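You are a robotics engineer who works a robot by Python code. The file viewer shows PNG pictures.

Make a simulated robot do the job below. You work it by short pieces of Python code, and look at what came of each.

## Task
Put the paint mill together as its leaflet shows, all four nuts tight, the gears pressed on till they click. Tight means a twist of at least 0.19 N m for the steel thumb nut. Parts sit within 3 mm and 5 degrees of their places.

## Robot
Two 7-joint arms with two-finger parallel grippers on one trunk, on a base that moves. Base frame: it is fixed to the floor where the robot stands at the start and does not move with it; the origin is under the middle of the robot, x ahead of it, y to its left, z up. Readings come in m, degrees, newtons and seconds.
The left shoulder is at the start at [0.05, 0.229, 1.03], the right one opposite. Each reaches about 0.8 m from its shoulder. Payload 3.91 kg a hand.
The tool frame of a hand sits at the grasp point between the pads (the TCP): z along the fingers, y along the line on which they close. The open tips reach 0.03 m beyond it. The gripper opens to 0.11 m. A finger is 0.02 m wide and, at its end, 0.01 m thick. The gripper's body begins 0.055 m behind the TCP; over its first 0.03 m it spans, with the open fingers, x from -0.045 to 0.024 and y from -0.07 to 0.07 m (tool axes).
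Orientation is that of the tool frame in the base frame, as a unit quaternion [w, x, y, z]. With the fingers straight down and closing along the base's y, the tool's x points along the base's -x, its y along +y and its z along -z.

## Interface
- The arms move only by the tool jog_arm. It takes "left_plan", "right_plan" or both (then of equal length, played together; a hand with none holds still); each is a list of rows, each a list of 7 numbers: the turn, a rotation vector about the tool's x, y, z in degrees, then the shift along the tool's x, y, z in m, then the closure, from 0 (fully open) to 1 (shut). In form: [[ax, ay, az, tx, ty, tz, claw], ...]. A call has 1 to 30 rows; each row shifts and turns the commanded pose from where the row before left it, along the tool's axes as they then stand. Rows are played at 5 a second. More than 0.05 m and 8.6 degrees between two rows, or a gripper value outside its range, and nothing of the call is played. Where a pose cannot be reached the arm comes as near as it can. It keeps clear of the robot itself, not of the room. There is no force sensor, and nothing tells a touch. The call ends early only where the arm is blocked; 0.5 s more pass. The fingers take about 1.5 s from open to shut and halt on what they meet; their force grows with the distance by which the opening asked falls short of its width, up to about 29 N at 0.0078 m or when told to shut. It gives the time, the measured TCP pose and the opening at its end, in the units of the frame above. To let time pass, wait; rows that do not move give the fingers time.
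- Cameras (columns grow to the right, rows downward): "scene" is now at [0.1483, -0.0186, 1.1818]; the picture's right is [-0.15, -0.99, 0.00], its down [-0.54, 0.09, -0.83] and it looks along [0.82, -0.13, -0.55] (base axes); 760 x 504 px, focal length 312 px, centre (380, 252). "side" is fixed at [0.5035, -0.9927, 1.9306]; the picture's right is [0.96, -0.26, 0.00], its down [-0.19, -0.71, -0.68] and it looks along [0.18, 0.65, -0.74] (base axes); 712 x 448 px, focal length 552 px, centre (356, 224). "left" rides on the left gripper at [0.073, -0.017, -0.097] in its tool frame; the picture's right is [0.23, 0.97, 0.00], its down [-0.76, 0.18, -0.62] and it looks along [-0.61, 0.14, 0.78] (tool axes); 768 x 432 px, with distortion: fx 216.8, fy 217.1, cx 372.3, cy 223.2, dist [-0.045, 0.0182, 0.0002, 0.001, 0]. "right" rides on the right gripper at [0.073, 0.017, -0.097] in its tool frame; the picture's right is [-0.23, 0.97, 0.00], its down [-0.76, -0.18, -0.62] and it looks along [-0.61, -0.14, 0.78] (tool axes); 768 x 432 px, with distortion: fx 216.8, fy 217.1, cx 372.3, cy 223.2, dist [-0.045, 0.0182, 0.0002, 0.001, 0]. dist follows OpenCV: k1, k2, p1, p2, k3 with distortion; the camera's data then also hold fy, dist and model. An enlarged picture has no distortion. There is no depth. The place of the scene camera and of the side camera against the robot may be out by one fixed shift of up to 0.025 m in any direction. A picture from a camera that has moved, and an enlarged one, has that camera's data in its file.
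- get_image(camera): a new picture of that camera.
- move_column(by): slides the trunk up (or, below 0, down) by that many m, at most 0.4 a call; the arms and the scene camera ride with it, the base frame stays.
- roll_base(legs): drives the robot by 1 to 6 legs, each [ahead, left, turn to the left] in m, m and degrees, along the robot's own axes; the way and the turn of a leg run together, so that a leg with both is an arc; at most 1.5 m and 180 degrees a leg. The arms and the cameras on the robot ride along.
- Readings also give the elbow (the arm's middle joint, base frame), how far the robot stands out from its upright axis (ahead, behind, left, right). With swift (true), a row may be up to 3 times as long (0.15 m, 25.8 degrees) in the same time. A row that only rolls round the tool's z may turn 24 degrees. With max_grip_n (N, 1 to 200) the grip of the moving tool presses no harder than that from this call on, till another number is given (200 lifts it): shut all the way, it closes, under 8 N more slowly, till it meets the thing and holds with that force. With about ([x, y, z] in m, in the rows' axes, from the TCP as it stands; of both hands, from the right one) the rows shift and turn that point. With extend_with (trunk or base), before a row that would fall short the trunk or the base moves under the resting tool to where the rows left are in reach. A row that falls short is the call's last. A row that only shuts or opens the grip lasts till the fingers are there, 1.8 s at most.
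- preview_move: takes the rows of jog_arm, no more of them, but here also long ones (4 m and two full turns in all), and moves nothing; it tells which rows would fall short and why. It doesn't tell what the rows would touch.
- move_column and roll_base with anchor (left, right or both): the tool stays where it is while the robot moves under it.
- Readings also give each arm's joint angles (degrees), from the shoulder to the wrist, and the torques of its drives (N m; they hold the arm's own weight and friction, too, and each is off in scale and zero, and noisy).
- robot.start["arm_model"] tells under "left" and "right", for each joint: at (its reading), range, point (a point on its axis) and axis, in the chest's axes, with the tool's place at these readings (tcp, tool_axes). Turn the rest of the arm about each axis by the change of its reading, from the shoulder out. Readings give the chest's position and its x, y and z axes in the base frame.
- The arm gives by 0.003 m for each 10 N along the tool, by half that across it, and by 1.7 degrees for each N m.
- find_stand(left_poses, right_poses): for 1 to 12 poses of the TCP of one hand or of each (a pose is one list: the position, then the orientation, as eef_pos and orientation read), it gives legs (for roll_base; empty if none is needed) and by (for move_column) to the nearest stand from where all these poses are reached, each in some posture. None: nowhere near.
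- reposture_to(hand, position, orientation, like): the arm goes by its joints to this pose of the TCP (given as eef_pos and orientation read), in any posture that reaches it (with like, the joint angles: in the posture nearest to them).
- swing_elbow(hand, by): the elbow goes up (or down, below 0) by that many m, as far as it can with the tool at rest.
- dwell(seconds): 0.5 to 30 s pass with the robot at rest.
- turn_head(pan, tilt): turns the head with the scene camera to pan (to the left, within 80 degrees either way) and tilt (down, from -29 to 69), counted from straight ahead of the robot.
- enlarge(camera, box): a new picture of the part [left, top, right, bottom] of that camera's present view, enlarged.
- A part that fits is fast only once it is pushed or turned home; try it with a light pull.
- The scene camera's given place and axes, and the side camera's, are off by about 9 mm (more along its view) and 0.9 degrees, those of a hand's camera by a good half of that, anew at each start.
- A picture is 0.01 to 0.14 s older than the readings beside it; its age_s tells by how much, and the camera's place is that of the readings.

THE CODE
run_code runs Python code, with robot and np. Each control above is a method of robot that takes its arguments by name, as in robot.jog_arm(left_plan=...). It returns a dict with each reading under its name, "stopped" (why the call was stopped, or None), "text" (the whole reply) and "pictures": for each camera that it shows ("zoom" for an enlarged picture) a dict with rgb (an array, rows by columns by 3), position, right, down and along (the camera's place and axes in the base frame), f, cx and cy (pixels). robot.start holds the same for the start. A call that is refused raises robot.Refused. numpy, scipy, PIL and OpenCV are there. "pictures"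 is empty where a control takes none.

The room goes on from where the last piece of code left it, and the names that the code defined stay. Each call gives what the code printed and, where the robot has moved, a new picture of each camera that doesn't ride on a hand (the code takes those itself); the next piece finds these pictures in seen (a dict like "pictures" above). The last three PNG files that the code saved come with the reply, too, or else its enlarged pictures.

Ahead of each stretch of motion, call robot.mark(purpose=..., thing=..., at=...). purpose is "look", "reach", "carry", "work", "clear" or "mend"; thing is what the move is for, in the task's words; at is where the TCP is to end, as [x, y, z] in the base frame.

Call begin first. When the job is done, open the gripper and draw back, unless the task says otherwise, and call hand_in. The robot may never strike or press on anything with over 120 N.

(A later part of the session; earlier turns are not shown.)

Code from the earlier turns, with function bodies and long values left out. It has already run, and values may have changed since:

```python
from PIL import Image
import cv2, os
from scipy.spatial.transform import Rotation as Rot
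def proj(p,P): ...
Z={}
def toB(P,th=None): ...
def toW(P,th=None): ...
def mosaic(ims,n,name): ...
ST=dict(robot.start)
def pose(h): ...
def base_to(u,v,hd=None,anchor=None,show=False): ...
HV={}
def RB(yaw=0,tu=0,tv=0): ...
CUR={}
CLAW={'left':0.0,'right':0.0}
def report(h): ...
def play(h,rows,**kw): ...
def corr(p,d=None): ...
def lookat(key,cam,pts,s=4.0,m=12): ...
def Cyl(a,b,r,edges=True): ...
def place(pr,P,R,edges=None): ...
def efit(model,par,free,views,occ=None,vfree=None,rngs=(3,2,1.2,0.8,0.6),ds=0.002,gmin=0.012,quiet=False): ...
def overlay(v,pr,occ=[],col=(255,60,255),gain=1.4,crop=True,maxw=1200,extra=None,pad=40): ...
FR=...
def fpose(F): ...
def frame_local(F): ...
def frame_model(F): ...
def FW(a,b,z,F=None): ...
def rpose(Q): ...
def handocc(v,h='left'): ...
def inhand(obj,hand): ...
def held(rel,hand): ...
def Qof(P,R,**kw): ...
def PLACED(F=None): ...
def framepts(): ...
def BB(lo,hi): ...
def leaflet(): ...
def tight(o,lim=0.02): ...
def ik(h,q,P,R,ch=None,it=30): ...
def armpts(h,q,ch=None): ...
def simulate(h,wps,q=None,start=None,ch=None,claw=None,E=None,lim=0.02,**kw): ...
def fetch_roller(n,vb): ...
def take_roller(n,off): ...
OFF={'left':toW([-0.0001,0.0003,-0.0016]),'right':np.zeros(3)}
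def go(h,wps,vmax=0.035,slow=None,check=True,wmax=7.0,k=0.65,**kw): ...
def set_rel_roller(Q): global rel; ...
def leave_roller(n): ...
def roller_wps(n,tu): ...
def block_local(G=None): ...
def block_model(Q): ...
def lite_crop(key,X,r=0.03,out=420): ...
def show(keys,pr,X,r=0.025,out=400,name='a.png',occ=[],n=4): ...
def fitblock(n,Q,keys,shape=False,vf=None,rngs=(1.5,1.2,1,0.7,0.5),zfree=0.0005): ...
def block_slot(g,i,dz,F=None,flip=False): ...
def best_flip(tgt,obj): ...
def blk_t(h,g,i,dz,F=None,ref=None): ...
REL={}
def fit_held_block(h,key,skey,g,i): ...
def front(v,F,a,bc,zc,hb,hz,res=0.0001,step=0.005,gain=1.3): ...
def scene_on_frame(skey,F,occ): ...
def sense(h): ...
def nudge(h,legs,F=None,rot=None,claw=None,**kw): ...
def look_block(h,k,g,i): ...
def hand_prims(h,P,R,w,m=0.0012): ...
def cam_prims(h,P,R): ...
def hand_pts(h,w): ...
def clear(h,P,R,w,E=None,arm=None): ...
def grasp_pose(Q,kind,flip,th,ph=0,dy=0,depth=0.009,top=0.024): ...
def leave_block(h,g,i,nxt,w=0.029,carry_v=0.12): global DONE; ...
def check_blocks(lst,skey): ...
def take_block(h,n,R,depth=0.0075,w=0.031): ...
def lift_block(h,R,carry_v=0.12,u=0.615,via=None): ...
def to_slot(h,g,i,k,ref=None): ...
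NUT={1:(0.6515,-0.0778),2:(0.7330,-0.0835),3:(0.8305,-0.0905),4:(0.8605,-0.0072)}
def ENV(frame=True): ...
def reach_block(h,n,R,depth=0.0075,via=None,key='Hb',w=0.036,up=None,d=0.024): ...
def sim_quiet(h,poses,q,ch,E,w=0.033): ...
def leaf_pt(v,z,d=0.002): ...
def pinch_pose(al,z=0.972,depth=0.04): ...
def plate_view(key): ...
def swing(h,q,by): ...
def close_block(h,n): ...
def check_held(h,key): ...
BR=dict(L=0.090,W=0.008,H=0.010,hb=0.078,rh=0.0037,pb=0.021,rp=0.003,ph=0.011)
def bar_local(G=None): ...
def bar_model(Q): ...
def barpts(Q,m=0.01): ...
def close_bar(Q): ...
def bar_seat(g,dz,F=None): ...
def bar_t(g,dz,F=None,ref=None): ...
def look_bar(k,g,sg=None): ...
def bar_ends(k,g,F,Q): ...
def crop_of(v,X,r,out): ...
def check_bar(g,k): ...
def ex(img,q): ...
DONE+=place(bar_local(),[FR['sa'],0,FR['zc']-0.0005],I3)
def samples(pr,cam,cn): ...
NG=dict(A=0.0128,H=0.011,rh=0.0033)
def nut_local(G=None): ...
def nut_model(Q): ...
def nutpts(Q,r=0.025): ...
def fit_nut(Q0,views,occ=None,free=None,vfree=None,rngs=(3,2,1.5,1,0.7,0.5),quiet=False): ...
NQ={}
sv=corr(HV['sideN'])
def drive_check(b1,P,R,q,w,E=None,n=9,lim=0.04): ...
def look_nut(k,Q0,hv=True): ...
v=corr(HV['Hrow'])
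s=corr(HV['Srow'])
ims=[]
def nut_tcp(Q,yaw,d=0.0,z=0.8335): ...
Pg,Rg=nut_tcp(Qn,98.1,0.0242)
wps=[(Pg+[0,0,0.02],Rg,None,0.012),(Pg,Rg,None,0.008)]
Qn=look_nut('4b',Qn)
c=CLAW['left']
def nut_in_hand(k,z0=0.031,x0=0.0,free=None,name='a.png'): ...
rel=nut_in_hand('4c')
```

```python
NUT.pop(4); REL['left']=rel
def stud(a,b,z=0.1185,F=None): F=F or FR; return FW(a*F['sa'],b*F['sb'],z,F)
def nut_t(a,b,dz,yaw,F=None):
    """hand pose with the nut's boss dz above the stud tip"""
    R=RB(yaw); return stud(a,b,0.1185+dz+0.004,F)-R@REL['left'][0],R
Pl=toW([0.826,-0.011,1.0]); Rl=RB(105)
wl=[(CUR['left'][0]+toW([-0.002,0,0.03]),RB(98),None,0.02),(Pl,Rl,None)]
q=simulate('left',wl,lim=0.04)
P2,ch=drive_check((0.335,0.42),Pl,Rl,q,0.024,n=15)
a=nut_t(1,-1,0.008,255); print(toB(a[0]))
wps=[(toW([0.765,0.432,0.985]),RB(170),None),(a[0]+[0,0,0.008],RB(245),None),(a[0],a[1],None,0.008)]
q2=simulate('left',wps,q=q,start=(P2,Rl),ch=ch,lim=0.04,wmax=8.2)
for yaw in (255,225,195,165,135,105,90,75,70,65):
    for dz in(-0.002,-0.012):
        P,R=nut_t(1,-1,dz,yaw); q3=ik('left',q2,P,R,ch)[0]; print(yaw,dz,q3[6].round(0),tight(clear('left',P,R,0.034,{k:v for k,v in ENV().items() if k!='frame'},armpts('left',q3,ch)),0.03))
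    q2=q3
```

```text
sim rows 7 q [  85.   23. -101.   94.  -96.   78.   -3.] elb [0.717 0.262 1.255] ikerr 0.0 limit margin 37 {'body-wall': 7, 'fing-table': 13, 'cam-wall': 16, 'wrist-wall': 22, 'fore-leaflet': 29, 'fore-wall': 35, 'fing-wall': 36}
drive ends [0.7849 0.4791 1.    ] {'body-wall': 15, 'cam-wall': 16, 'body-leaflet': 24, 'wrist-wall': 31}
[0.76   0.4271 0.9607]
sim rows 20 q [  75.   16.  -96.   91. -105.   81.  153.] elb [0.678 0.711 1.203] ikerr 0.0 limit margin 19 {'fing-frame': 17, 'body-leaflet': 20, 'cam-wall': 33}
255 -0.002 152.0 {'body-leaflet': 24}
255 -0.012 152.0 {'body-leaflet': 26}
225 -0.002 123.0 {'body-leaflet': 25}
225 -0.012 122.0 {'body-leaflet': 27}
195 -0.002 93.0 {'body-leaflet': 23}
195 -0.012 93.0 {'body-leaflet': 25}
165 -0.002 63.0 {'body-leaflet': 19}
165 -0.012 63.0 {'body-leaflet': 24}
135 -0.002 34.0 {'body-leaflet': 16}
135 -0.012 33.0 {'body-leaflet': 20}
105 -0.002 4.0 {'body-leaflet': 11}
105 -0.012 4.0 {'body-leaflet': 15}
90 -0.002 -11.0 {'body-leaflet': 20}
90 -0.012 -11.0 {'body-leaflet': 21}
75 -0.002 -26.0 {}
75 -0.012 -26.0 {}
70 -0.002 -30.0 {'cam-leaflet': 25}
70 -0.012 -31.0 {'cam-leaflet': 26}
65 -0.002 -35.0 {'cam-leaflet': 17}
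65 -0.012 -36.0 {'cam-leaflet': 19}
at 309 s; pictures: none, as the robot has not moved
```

```python
robot.mark(purpose='carry',thing='steel thumb nut',at=[float(x) for x in a[0]])
Pl=toW([0.824,-0.011,1.0]); Rl=RB(98)
go('left',[(CUR['left'][0]+toW([-0.003,0,0.03]),RB(98),None,0.02),(Pl,Rl,None)])
base_to(0.335,0.42); sense('left'); report('left')
hp=CUR['left']; o2=hand_prims('left',*hp,0.0235)+cam_prims('left',*hp)
lookat('Sn0','scene',framepts()+[toW([0.70,0.30,1.07]),hp[0]+[0,0,0.03]],5,m=6)
s=efit(frame_model,FR,{},[corr(HV['Sn0'])],[o2+PLACED()],{0:(0.002,0.005)},rngs=(4,3,2.5,2,1.5,1,0.7,0.5),ds=0.0012)[1][0]
L=[dict(leaflet()[0],e=True)]
overlay(s,frame_model(FR)+L+nut_model(Qof(*held(REL['left'],hp))),o2+PLACED(),maxw=1300).save('a.png')
```

```text
left B [ 0.8257 -0.009   1.0037] yaw 97.96 tu 0.24 tv -0.01 w 0.0233 q [85.9, 23.8, -101.3, 94.9, -94.9, 77.2, -9.9] elb [0.718 0.263 1.26 ] t 311.2
   tq [12.98, -1.26, 5.73, 0.47, 0.01, -0.01, 0.04]
   rows 7 err mm [1.66 1.96 3.68] deg [-0.22  0.08 -0.04]
base [0.331  0.4205] -15.9 t 316.2
left B [0.7864 0.4853 1.0024] yaw 97.76 tu 0.29 tv 0.01 w 0.0233 q [85.8, 23.8, -101.3, 94.8, -94.9, 77.1, -9.9] elb [0.68  0.756 1.259] t 316.2
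   tq [13.09, -1.45, 5.65, 0.56, 0.01, 0.06, 0.04]
 | n [1758] med mm 0.202
  view 0 [ 0.15 -0.05  0.01] [-2.38 -0.86  0.96]
at 316 s; pictures: scene, side, a.png
```

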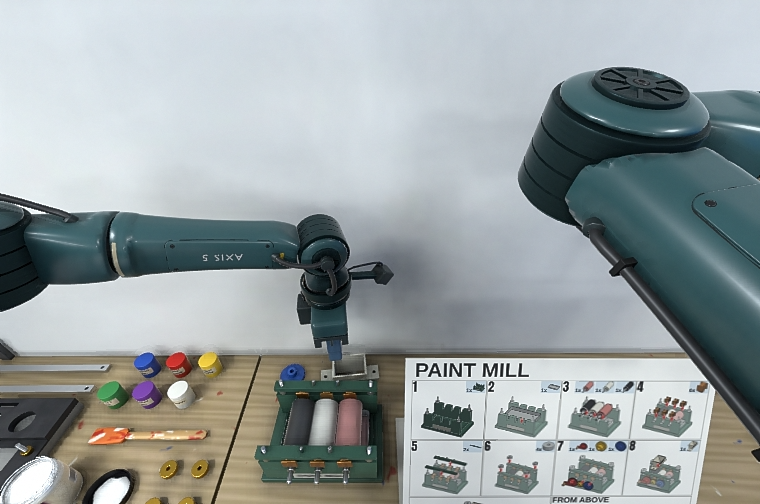

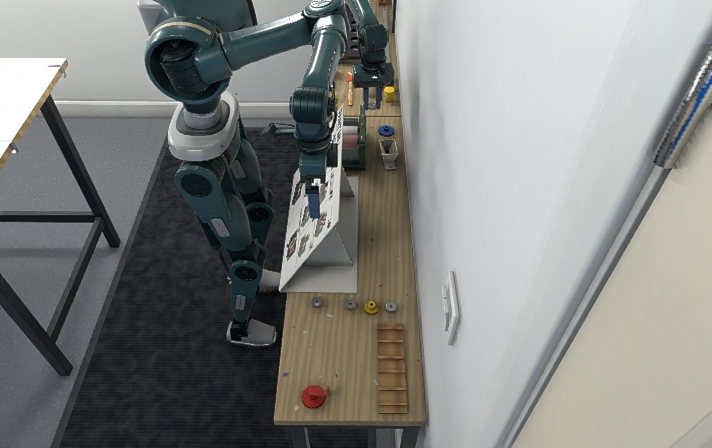

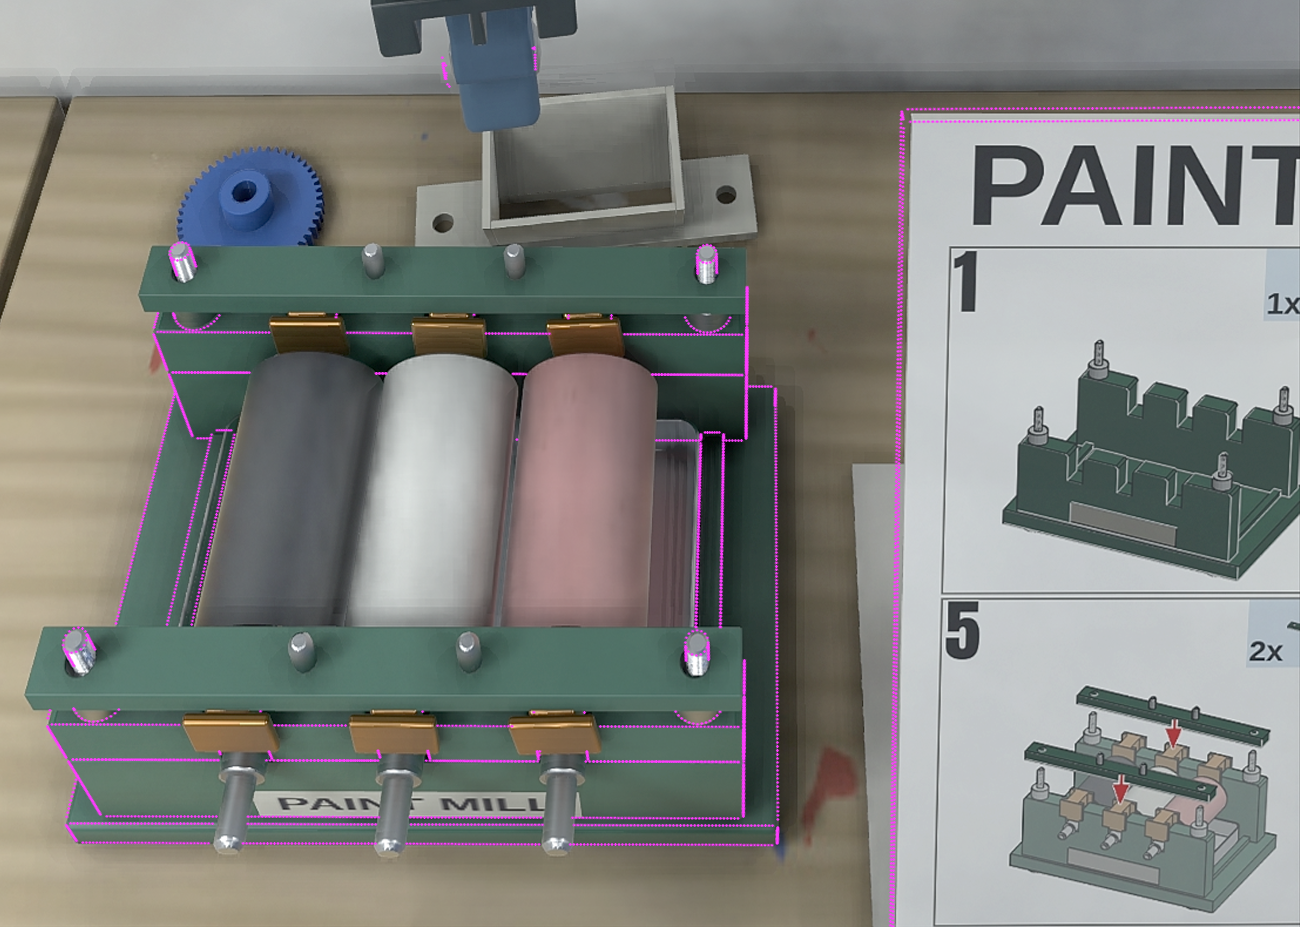

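```python
hp0=CUR['left']; s0=s; w0=ST['left_gripper_width']
a=nut_t(1,-1,0.008,255)
wps=[(toW([0.768,0.44,0.985]),RB(170),None),(a[0]+[0,0,0.007],RB(243),None),(a[0],a[1],None,0.008)]
simulate('left',wps,lim=0.03,wmax=8.2)
go('left',wps,wmax=8.2)
def hand_model(Q): return [dict(q,e=True) for q in hand_prims('left',*rpose(Q),Q['w'],0.0)[3:] if q['h'][2]>0.0145]
def look_stud(k,a_,b_,rel=None,F0=None,zs=0.0005):
    h='left'; hp=CUR[h]; w=ST['left_gripper_width']; rel=rel or REL[h]; o=held(rel,hp); F0=F0 or FR
    lookat('H'+k,h,framepts()+nutpts(Qof(*o)),3.2); lookat('Hz'+k,h,nutpts(Qof(*o),0.03),6,m=4); lookat('S'+k,'scene',framepts()+nutpts(Qof(*o),0.03),6,m=4)
    v=corr(HV['H'+k]); vz=corr(HV['Hz'+k]); no=place([Cyl([0,0,-0.004],[0,0,0.011],0.015)],*o,False)
    F,_=efit(frame_model,F0,dict(u=.003,v=.003,z=.002,yaw=.004),[v],[handocc(v)+no+PLACED(F0)],rngs=(2.5,1.5,1,0.7,0.5))
    o2=hand_prims(h,*hp,w)+cam_prims(h,*hp); s=scene_on_frame('S'+k,F,o2+no)
    Q,_=efit(nut_model,Qof(*o),dict(u=.002,v=.002,z=zs,yaw=.03,rx=.005,ry=.005),[vz],[handocc(vz)],rngs=(2,1.5,1,0.7,0.5),ds=0.001,quiet=True)
    Rf=fpose(F)[1]; d=Rf.T@(rpose(Q)[0]-stud(a_,b_,F=F)); r=inhand(rpose(Q),hp)
    print('nut head bottom from stud tip mm',(d*1000).round(2),'in hand',(r[0]*1000).round(2),np.degrees(Rot.from_matrix(r[1]@np.diag([-1.,1,-1])).as_rotvec()).round(1),'hand tilt',np.degrees(Rf.T@hp[1][:,2])[:2].round(2))
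    M=frame_model(F)+nut_model(Q); X=rpose(Q)[0]; ims=[]
    for vv,oc in((vz,[]),(s,[])):
        show([vv],M,X,r=0.03,out=650,name='t.png',occ=PLACED(F)); ims.append(Image.open('t.png').copy())
    ims.append(Image.fromarray(crop_of(s,X,0.03,650)['rgb'])); ims.append(overlay(v,frame_model(F),handocc(v)+no+PLACED(F),maxw=650))
    os.remove('t.png'); mosaic(ims,2,'a.png'); Z['s']=s; Z['vz']=vz; return F,Q,d
F,Q,d=look_stud('n1',1,-1)
Image.fromarray(crop_of(s0,held(REL['left'],hp0)[0],0.03,650)['rgb']).save('b.png')
```

```text
sim rows 21 q [  76.   15.  -97.   91. -104.   80.  154.] elb [0.683 0.712 1.208] ikerr 0.0 limit margin 18 {'fing-frame': 17, 'body-leaflet': 22, 'cam-wall': 30}
left B [0.7626 0.4282 0.968 ] yaw -104.89 tu 0.18 tv -0.13 w 0.0233 q [76.2, 15.5, -96.0, 91.6, -103.6, 80.7, 153.4] elb [0.685 0.715 1.209] t 321.4
   tq [13.01, -0.81, 5.64, 1.33, 0.17, 0.17, 0.01]
   rows 21 err mm [2.64 1.05 7.33] deg [-0.14  0.18  0.11]
u 709.04±0.11  v 503.22±0.15  z 801.42±0.34  yaw -8.93±1.46 | n [316] med mm 0.147
nut head bottom from stud tip mm [ 1.85  1.29 17.13] in hand [-2.08  0.16 30.95] [-0.   0.1  1.3] hand tilt [-0.13 -0.18]
at 321 s; pictures: scene, side, a.png, b.png
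```

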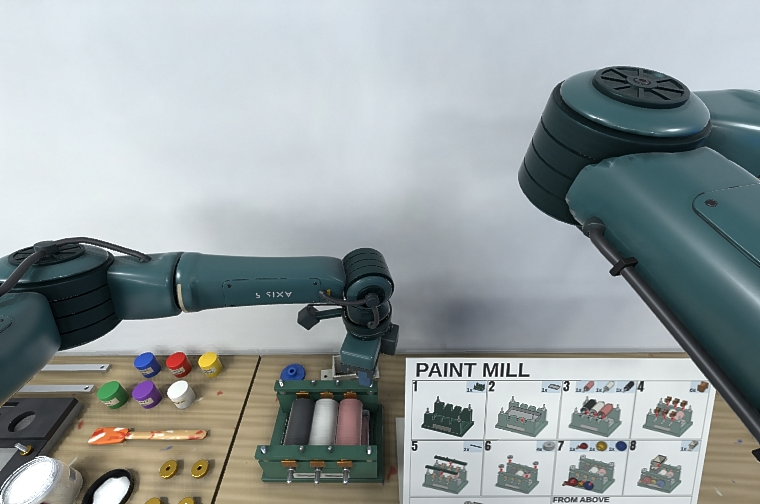

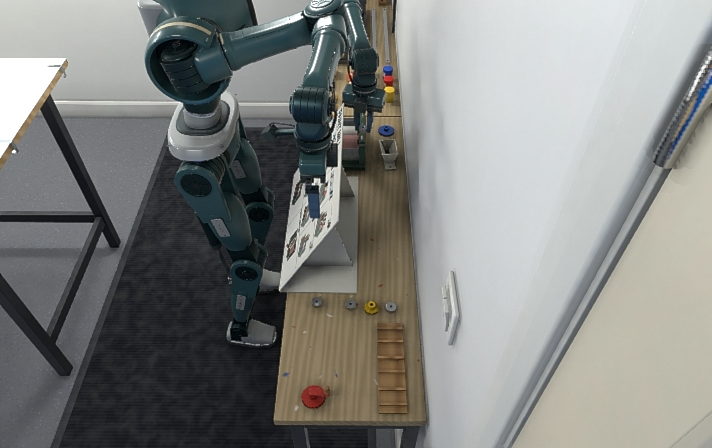

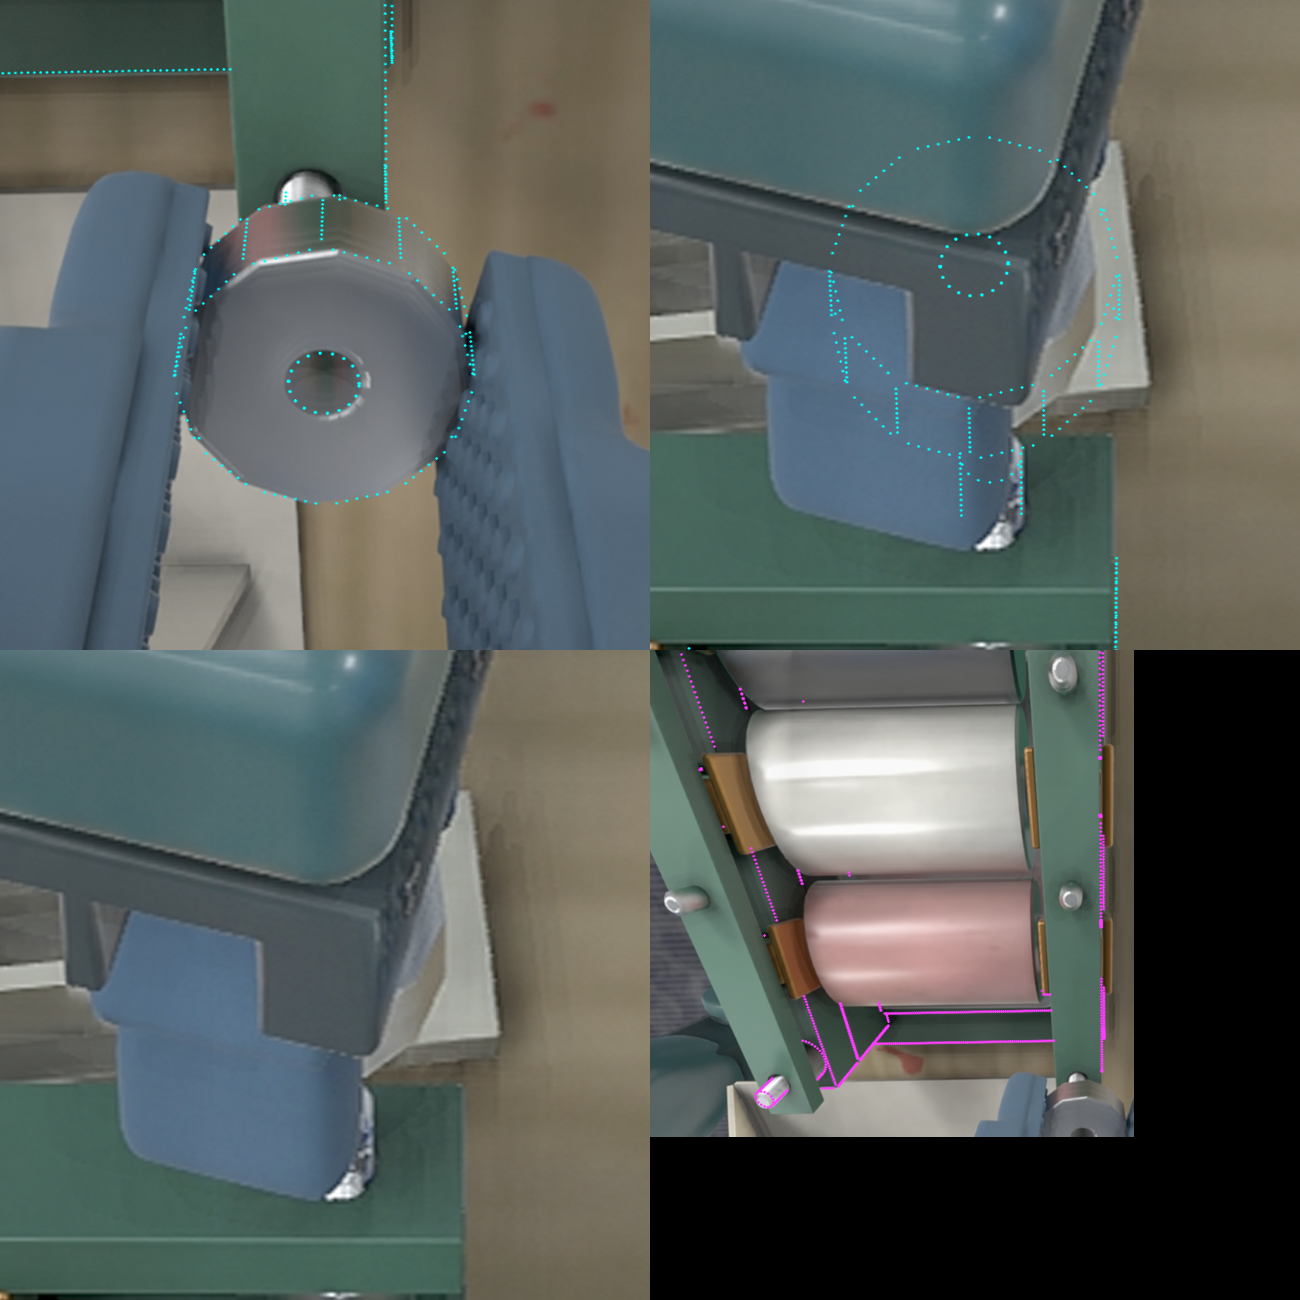

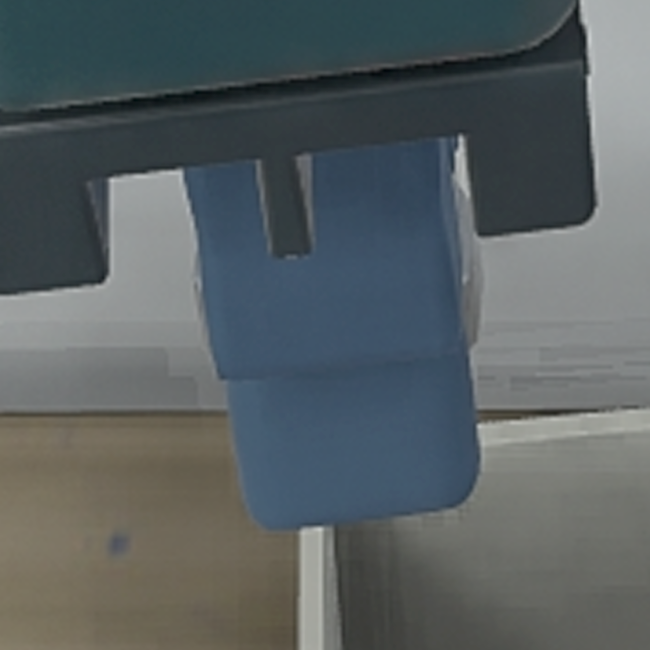

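```python
_base_to0=base_to
def base_to(*a,**k):
    r=_base_to0(*a,**k); OFF['left']=np.zeros(3); return r
print(BR)
hp=CUR['left']; X=held(REL['left'],hp)[0]
lookat('Dn1','side',[X+toW([a_,b_,c_]) for a_ in(-.04,.04) for b_ in(-.02,.02) for c_ in(-.04,.05)],6,m=2); sd=corr(HV['Dn1'])
im1=Image.fromarray(crop_of(sd,X,0.04,800)['rgb'])
HM=hand_model(Qof(*hp,w=0.0255))
show([sd],HM+nut_model(Q)+frame_model(F),X,r=0.04,out=800,name='t.png',occ=PLACED(F)); mosaic([im1,Image.open('t.png').copy()],2,'a.png'); os.remove('t.png')
```

```text
{'L': 0.0899, 'W': 0.0079, 'H': 0.01, 'hb': 0.078, 'rh': 0.0035, 'pb': 0.021, 'rp': 0.003, 'ph': 0.0105}
at 321 s; pictures: a.png
```

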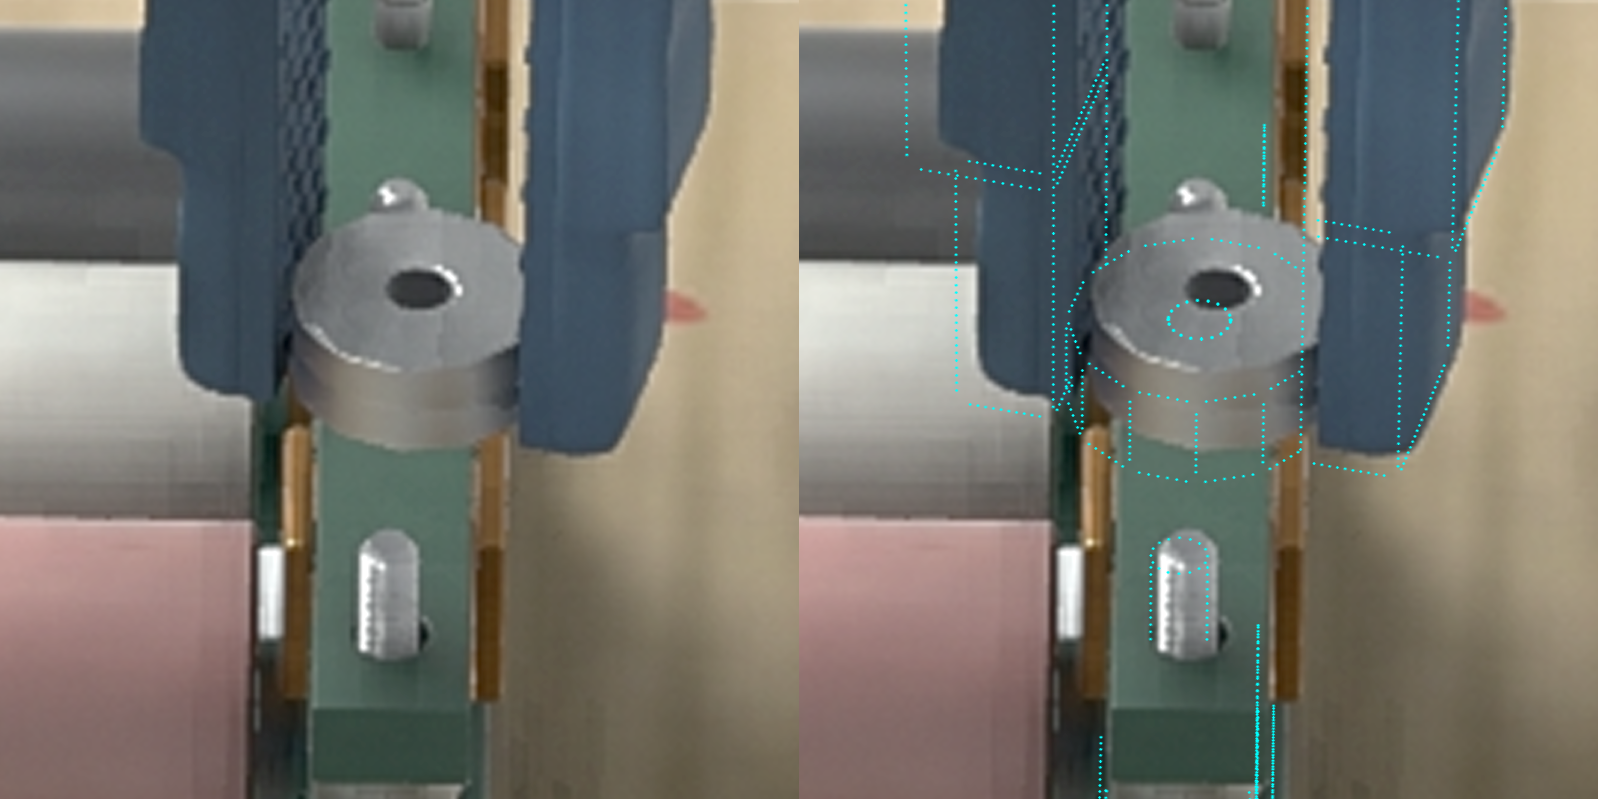

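```python
def mill_local():
    M=place(frame_model(FR),*inv_pose(fpose(FR))); return M
def inv_pose(p): return -p[1].T@p[0],p[1].T
print(len(DONE),[ (q['t'],q['e']) for q in DONE][:50])
```

```text
40 [('c', True), ('c', False), ('c', True), ('c', True), ('c', True), ('c', False), ('c', True), ('c', True), ('c', True), ('c', False), ('c', True), ('c', True), ('b', True), ('b', True), ('b', True), ('b', True), ('b', True), ('b', True), ('b', True), ('b', True), ('b', True), ('b', True), ('b', True), ('b', True), ('b', True), ('b', True), ('b', True), ('b', True), ('b', True), ('b', True), ('b', True), ('c', True), ('c', True), ('c', True), ('c', True), ('b', True), ('c', True), ('c', True), ('c', True), ('c', True)]
at 321 s; pictures: none, as the robot has not moved
```

```python
BO={1:[0.0,0.0003,0.0,0.0],-1:[0.0,0.0,0.0,0.0]}
def bars_local(G):
    out=[]
    for g,n in((1,'k'),(-1,'f')):
        out+=place(bar_local(),np.array([g*FR['sa']+G.get(n+'a',0),G.get(n+'b',0),FR['zc']+G.get('bz',0)]),Rot.from_euler('z',G.get(n+'y',0)).as_matrix())
    return out
MG={}
def mill_model(F): G={**MG,**F}; return place(frame_local(G)+bars_local(G),*fpose(F))
def INNER(F): return place(DONE[:30]+EXTRA,*fpose(F),False)
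EXTRA=[]
hp=CUR['left']; w=ST['left_gripper_width']; o=held(REL['left'],hp); no=place([Cyl([0,0,-0.004],[0,0,0.014],0.015)],*o,False); o2=hand_prims('left',*hp,w,0.003)+cam_prims('left',*hp)
lookat('Dn1w','side',framepts(),6,m=2); sdw=corr(HV['Dn1w'])
v=corr(HV['Hn1']); v2=corr(HV['Hb1d']); L=leaflet()
views=[v,Z['s'],s0,sdw,v2]
occ=[handocc(v)+no,o2+no,hand_prims('left',*hp0,w0,0.003),o2+no+L,handocc(v2)]
G,V=efit(mill_model,dict(F,ka=0,kb=0,ky=0,fa=0,fb=0,fy=0,bz=0),dict(u=.002,v=.002,z=.002,yaw=.003,ka=.0005,kb=.0005,ky=.004,fa=.0005,fb=.0005,fy=.004,bz=.0005),views,[x+INNER(F) for x in occ],{1:(0.002,0.003),2:(0.002,0.003),3:(0.001,0.003),4:(0.002,0.003)},rngs=(2.5,1.5,1,0.7,0.5,0.5),ds=0.0012)
mosaic([overlay(V[i],mill_model(G),occ[i]+INNER(F),maxw=800) for i in(0,3)],2,'a.png')
```

```text
u 708.39±0.06  v 501.93±0.07  z 800.39±0.14  yaw -12.73±0.61  ka 0.33±0.05  kb 0.39±0.06  ky 2.03±0.57  fa -0.31±0.04  fb 0.66±0.06  fy 2.49±0.53  bz -0.69±0.09 | n [1169, 2805, 2884, 1345, 2165] med mm 0.162
  view 1 [ 0.09  0.03 -0.11] [-0.22 -1.64 -1.15]
  view 2 [ 0.05  0.09 -0.05] [ 0.78 -1.66  1.17]
  view 3 [-0.01  0.03  0.02] [-0.64  0.45 -2.77]
  view 4 [-0.14  0.1  -0.06] [ 0.35 -1.03 -0.1 ]
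at 321 s; pictures: a.png
```

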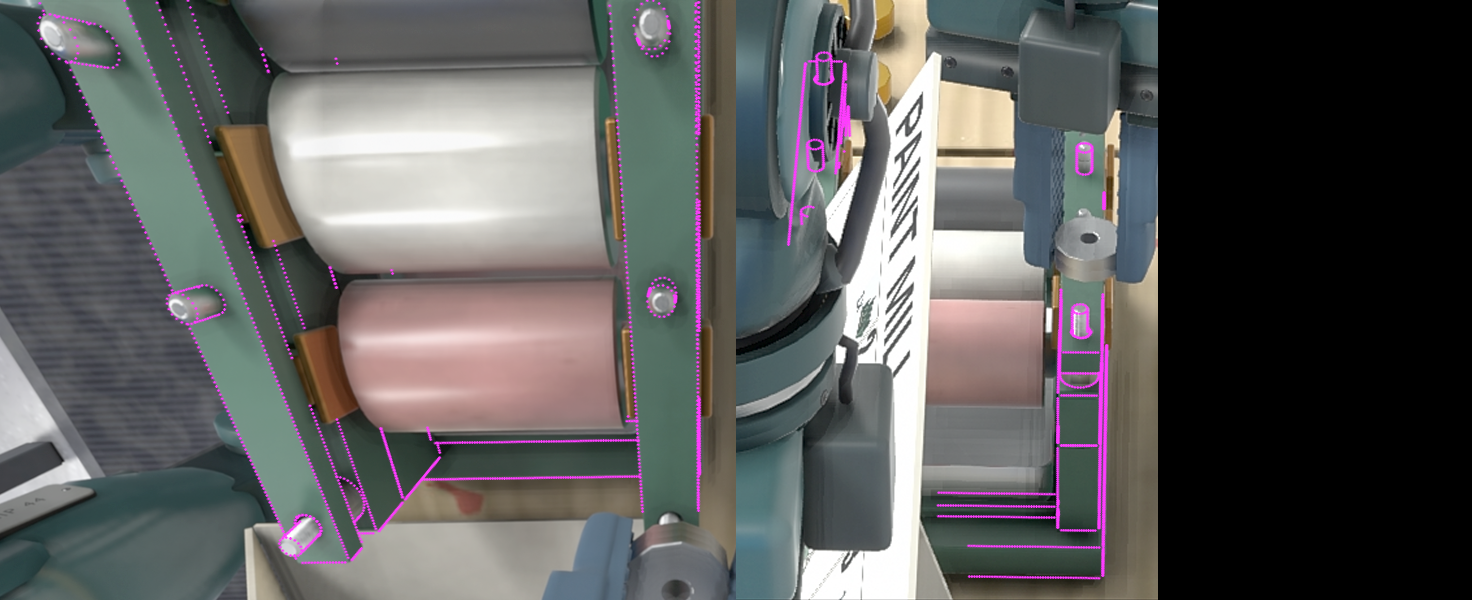

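```python
MG.update({k:G[k] for k in('ka','kb','ky','fa','fb','fy','bz')})
F={k:G[k] for k in FR}
vz=Z['vz']
Q,VV=efit(nut_model,dict(Qof(*o),z=Qof(*o)['z']+0.002,A=0.0125,H=0.010,rh=0.0031),dict(u=.003,v=.003,z=.003,yaw=.03,A=.001,H=.001,rh=.0005),[vz,V[3]],[handocc(vz),hand_prims('left',*hp,0.025,0.0005)],rngs=(2.5,2,1.5,1,0.7,0.5),ds=0.001)
Rf=fpose(F)[1]; print('from stud',(Rf.T@(rpose(Q)[0]-stud(1,-1,F=F))*1000).round(2),'in hand',(inhand(rpose(Q),hp)[0]*1000).round(2))
show(VV,nut_model(Q)+mill_model(F),rpose(Q)[0]-[0,0,0.006],r=0.032,out=750,occ=INNER(F))
```

```text
u 762.51±0.11  v 426.37±0.12  z 937.73±0.27  yaw -1840.92±15.45  A 12.65±0.11  H 9.90±0.30  rh 2.94±0.14 | n [124, 149] med mm 0.162
from stud [ 3.08  3.13 18.85] in hand [-1.68  0.38 30.26]
at 321 s; pictures: a.png
```

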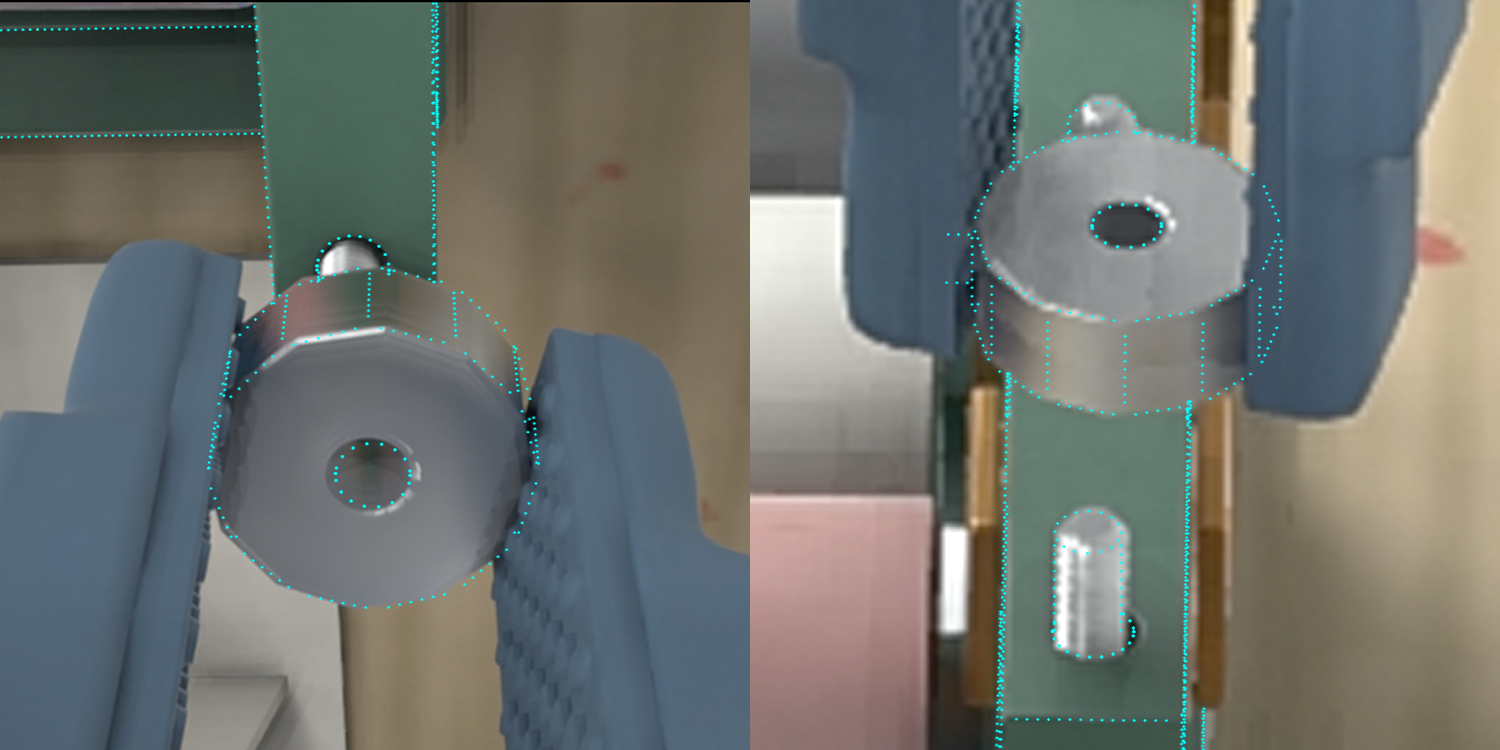

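```python
NG.update(A=0.01257,H=0.010,rh=0.003)
REL['left']=(np.array([-0.0016,0.00035,0.0301]),REL['left'][1])
def arm_prims(h):
    q=ST[h+'_joint angles']
    if h=='left':
        S_,El=armpts(h,q); P,R=CUR[h]
    else:
        El=np.array(ST['right_elbow']); P,R=pose('right'); S_=None
    W=P-0.19*R[:,2]; pr=[Cyl(W,El,0.05,False),Cyl(P-0.25*R[:,2],P-0.10*R[:,2],0.05,False)]
    if h=='right': pr+=hand_prims('right',P,R,0.11,0.004)+cam_prims('right',P,R)
    return pr
def see_nut(k,a_,b_,Q0=None,F0=None,side=True,scene=False,pic=True,free=None,sides=None):
    h='left'; hp=CUR[h]; w=ST['left_gripper_width']; w=max(w,0.025); F0=F0 or FR; Q0=Q0 or Qof(*held(REL[h],hp)); o=rpose(Q0)
    lookat('H'+k,h,framepts()+nutpts(Q0),3.2); lookat('Hz'+k,h,nutpts(Q0,0.03),6,m=4)
    v=corr(HV['H'+k]); vz=corr(HV['Hz'+k]); no=place([Cyl([0,0,-0.004],[0,0,0.012],0.0145)],*o,False); o2=hand_prims(h,*hp,w,0.003)+cam_prims(h,*hp)+arm_prims(h)
    views=[v]; occ=[handocc(v)+no]; vf={}
    if side: lookat('D'+k,'side',framepts()+nutpts(Q0,0.03),6,m=2); vf[len(views)]=(0.001,0.003); views.append(corr(HV['D'+k])); occ.append(o2+no+leaflet()+arm_prims('right'))
    if scene: lookat('S'+k,'scene',framepts()+nutpts(Q0,0.03),6,m=4); vf[len(views)]=(0.002,0.003); views.append(corr(HV['S'+k])); occ.append(o2+no+leaflet())
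    F,V=efit(mill_model,F0,dict(u=.003,v=.003,z=.002,yaw=.004),views,[x+INNER(F0) for x in occ],vf,rngs=(3,2,1.5,1,0.7,0.5),ds=0.0015,quiet=True)
    VV=[vz]+V[1:]; oc=[handocc(vz)]+[hand_prims(h,*hp,w,0.0005)+arm_prims(h)+leaflet()]*(len(V)-1)
    Q,_=efit(nut_model,Q0,free or dict(u=.002,v=.002,z=.002,yaw=.05,rx=.008,ry=.008),VV,oc,rngs=(2,1.5,1,0.7,0.5),ds=0.001,quiet=True)
    Rf=fpose(F)[1]; d=Rf.T@(rpose(Q)[0]-stud(a_,b_,F=F)); r=inhand(rpose(Q),hp)
    print(f"frame u {F['u']*1e3:.2f} v {F['v']*1e3:.2f} z {F['z']*1e3:.2f} yaw {np.degrees(F['yaw']):.2f} | nut from tip",(d*1000).round(2),'in hand',(r[0]*1000).round(2),np.degrees(Rot.from_matrix(r[1]@np.diag([-1.,1,-1])).as_rotvec()).round(1),'tilt',np.degrees(Rf.T@hp[1][:,2])[:2].round(2))
    if pic:
        ims=[]; X=rpose(Q)[0]-[0,0,0.003]
        for vv in VV:
            show([vv],nut_model(Q)+mill_model(F),X,r=0.028,out=520,name='t.png',occ=INNER(F)); ims.append(Image.open('t.png').copy())
        ims+=[Image.fromarray(crop_of(vv,X,0.028,520)['rgb']) for vv in VV]; os.remove('t.png'); mosaic(ims,len(VV),'a.png')
    return F,Q,d
nudge('left',[((-0.0027,-0.0027,-0.0115),4)],F=F)
F,Q,d=see_nut('n2',1,-1,F0=F)
```

```text
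left B [0.7587 0.4261 0.9561] yaw -104.89 tu 0.20 tv -0.17 w 0.0233 q [75.0, 14.9, -96.7, 90.9, -104.7, 79.8, 153.7] elb [0.682 0.711 1.203] t 322.5
   tq [12.56, -1.38, 5.1, 1.5, -0.02, 0.0, 0.07]
   asked [ -2.7  -2.7 -11.5] joints say [ -2.92  -2.48 -11.85]
frame u 707.64 v 502.36 z 800.38 yaw -0.76 | nut from tip [-0.17  0.23  6.27] in hand [-2.04  0.38 31.  ] [0.  0.  2.5] tilt [-0.17 -0.2 ]
at 323 s; pictures: scene, side, a.png
```

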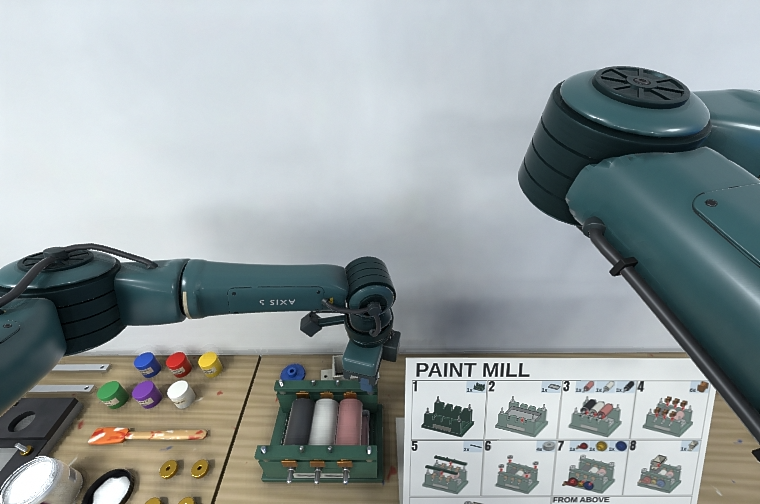

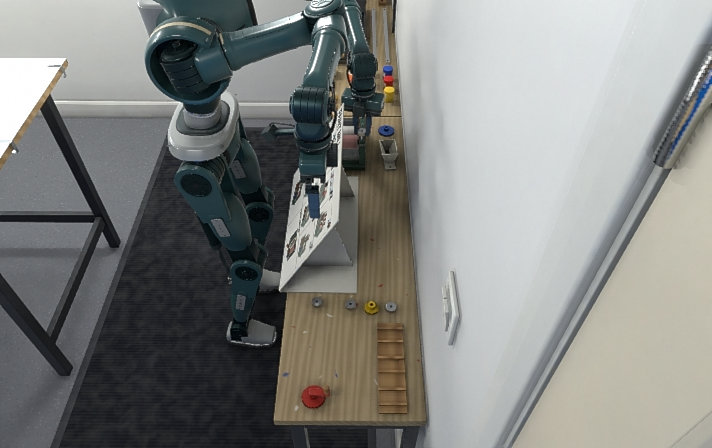

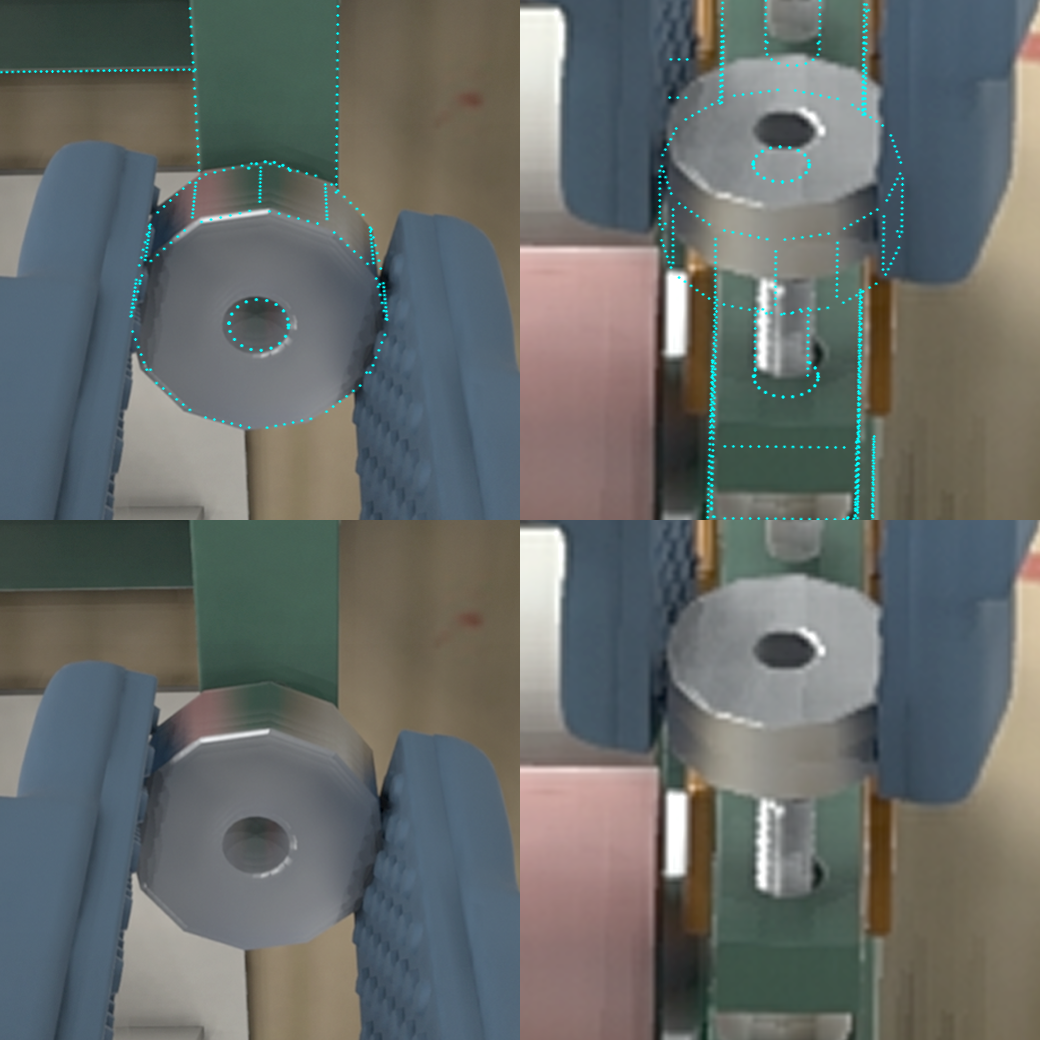

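```python
Fg={k:G[k] for k in FR}
def relcam(v,F):
    P,R=fpose(F); return dict(position=R.T@(v['position']-P),**{k:R.T@v[k] for k in('right','down','along')})
# offset of the side camera against its listed place, in frame coordinates
def cam_delta(v0,v1):
    A=np.stack([v0[k] for k in('right','down','along')],1); B=np.stack([v1[k] for k in('right','down','along')],1); D=B@A.T; return D,v1['position']-D@v0['position']
SD=dict(d=cam_delta(sdw,V[3]),F=Fg)
def side_view(key,F):
    """side picture with its camera placed so that the frame at F looks as it did when last tied"""
    v=corr(HV[key]); D,t=SD['d']; P0,R0=fpose(SD['F']); P1,R1=fpose(F); M=R1@R0.T; o=dict(v)
    o['position']=P1+M@(D@v['position']+t-P0)
    for k in('right','down','along'): o[k]=M@D@v[k]
    return o
def see_nut(k,a_,b_,Q0=None,F0=None,side=True,scene=False,pic=True,free=None,new=True):
    h='left'; hp=CUR[h]; w=ST['left_gripper_width']; w=max(w,0.025); F0=F0 or FR; Q0=Q0 or Qof(*held(REL[h],hp)); o=rpose(Q0)
    if new: lookat('H'+k,h,framepts()+nutpts(Q0),3.2); lookat('Hz'+k,h,nutpts(Q0,0.03),6,m=4)
    v=corr(HV['H'+k]); vz=corr(HV['Hz'+k]); no=place([Cyl([0,0,-0.004],[0,0,0.012],0.0145)],*o,False); o2=hand_prims(h,*hp,w,0.003)+cam_prims(h,*hp)+arm_prims(h)
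    F,_=efit(mill_model,F0,dict(u=.003,v=.003,z=.002,yaw=.004),[v],[handocc(v)+no+INNER(F0)],rngs=(3,2,1.5,1,0.7,0.5),ds=0.0015,quiet=True); VV=[vz]
    if side:
        if new: lookat('D'+k,'side',framepts()+nutpts(Q0,0.03),6,m=2)
        s0=side_view('D'+k,F); s=efit(mill_model,F,{},[s0],[o2+no+leaflet()+arm_prims('right')+INNER(F)],{0:(0.0002,0.001)},rngs=(1.5,1,0.7,0.5),ds=0.0012,quiet=True)[1][0]; VV.append(s)
        X=stud(a_,b_,F=F); print('   side sees the frame moved by mm',((proj(s,X)-proj(s0,X))[0]*np.linalg.norm(X-s['position'])/s['f']*1000).round(2))
    if scene:
        if new: lookat('S'+k,'scene',framepts()+nutpts(Q0,0.03),6,m=4)
        VV.append(efit(mill_model,F,{},[corr(HV['S'+k])],[o2+no+leaflet()+INNER(F)],{0:(0.002,0.004)},rngs=(4,3,2.5,2,1.5,1,0.7,0.5),ds=0.0015,quiet=True)[1][0])
    oc=[handocc(vz)]+[hand_prims(h,*hp,w,0.0005)+arm_prims(h)+leaflet()]*(len(VV)-1)
    Q,_=efit(nut_model,Q0,free or dict(u=.002,v=.002,z=.002,yaw=.05,rx=.008,ry=.008),VV,oc,rngs=(2.5,2,1.5,1,0.7,0.5),ds=0.001,quiet=True)
    Rf=fpose(F)[1]; d=Rf.T@(rpose(Q)[0]-stud(a_,b_,F=F)); r=inhand(rpose(Q),hp)
    print(f"frame u {F['u']*1e3:.2f} v {F['v']*1e3:.2f} z {F['z']*1e3:.2f} yaw {np.degrees(F['yaw']):.2f} | nut from tip",(d*1000).round(2),'in hand',(r[0]*1000).round(2),np.degrees(Rot.from_matrix(r[1]@np.diag([-1.,1,-1])).as_rotvec()).round(1),'tilt',np.degrees(Rf.T@hp[1][:,2])[:2].round(2))
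    if pic:
        ims=[]; X=rpose(Q)[0]-[0,0,0.003]
        for vv in VV:
            show([vv],nut_model(Q)+mill_model(F),X,r=0.028,out=520,name='t.png',occ=INNER(F)); ims.append(Image.open('t.png').copy())
        ims+=[Image.fromarray(crop_of(vv,X,0.028,520)['rgb']) for vv in VV]; os.remove('t.png'); mosaic(ims,len(VV),'a.png')
    Z['VV']=VV; return F,Q,d
F,Q,d=see_nut('n2',1,-1,F0=F,new=False)
```

```text
   side sees the frame moved by mm [-0.02  0.09]
frame u 707.68 v 502.33 z 800.38 yaw -0.81 | nut from tip [-0.2   0.96  7.38] in hand [-1.42  0.16 29.89] [0.  0.1 3.7] tilt [-0.17 -0.2 ]
at 323 s; pictures: a.png
```

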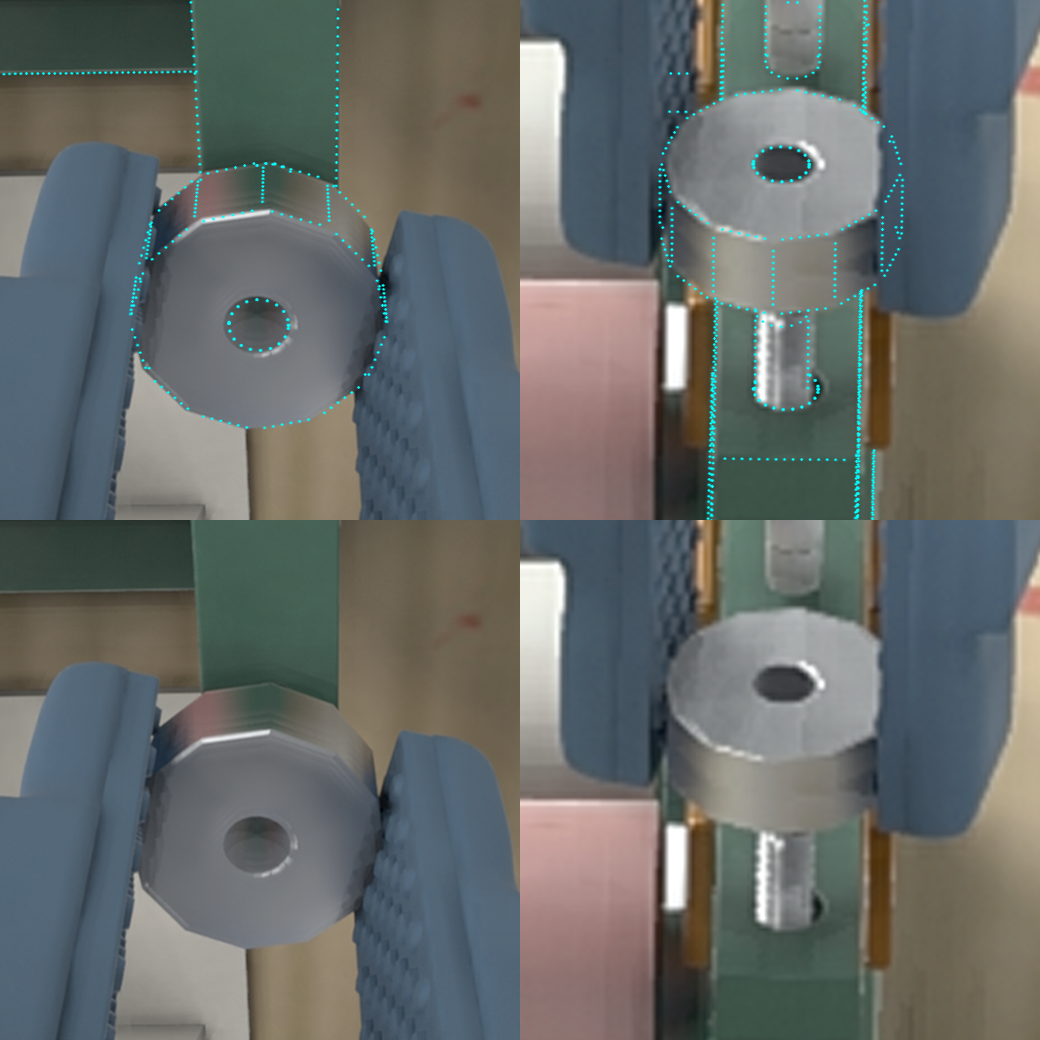

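```python
REL['left']=(np.array([-0.0015,0.00025,0.030]),REL['left'][1])
nudge('left',[((0.0001,-0.0007,-0.002),2),((0,0,-0.004),3)],F=F)
F,Q,d=see_nut('n3',1,-1,F0=F)
```

```text
left B [0.7589 0.4249 0.95  ] yaw -104.97 tu 0.24 tv -0.13 w 0.0233 q [74.5, 14.6, -97.0, 90.3, -105.1, 79.2, 153.5] elb [0.682 0.707 1.202] t 323.7
   tq [12.48, -1.58, 5.31, 1.78, -0.09, -0.02, 0.0]
   asked [ 0.1 -0.7 -6. ] joints say [ 0.06 -1.35 -5.31]
   side sees the frame moved by mm [-0.02  0.2 ]
frame u 707.72 v 502.01 z 799.95 yaw -0.88 | nut from tip [0.11 0.25 1.9 ] in hand [-1.3   0.13 29.71] [0.  0.1 4.5] tilt [-0.12 -0.25]
at 324 s; pictures: scene, side, a.png
```

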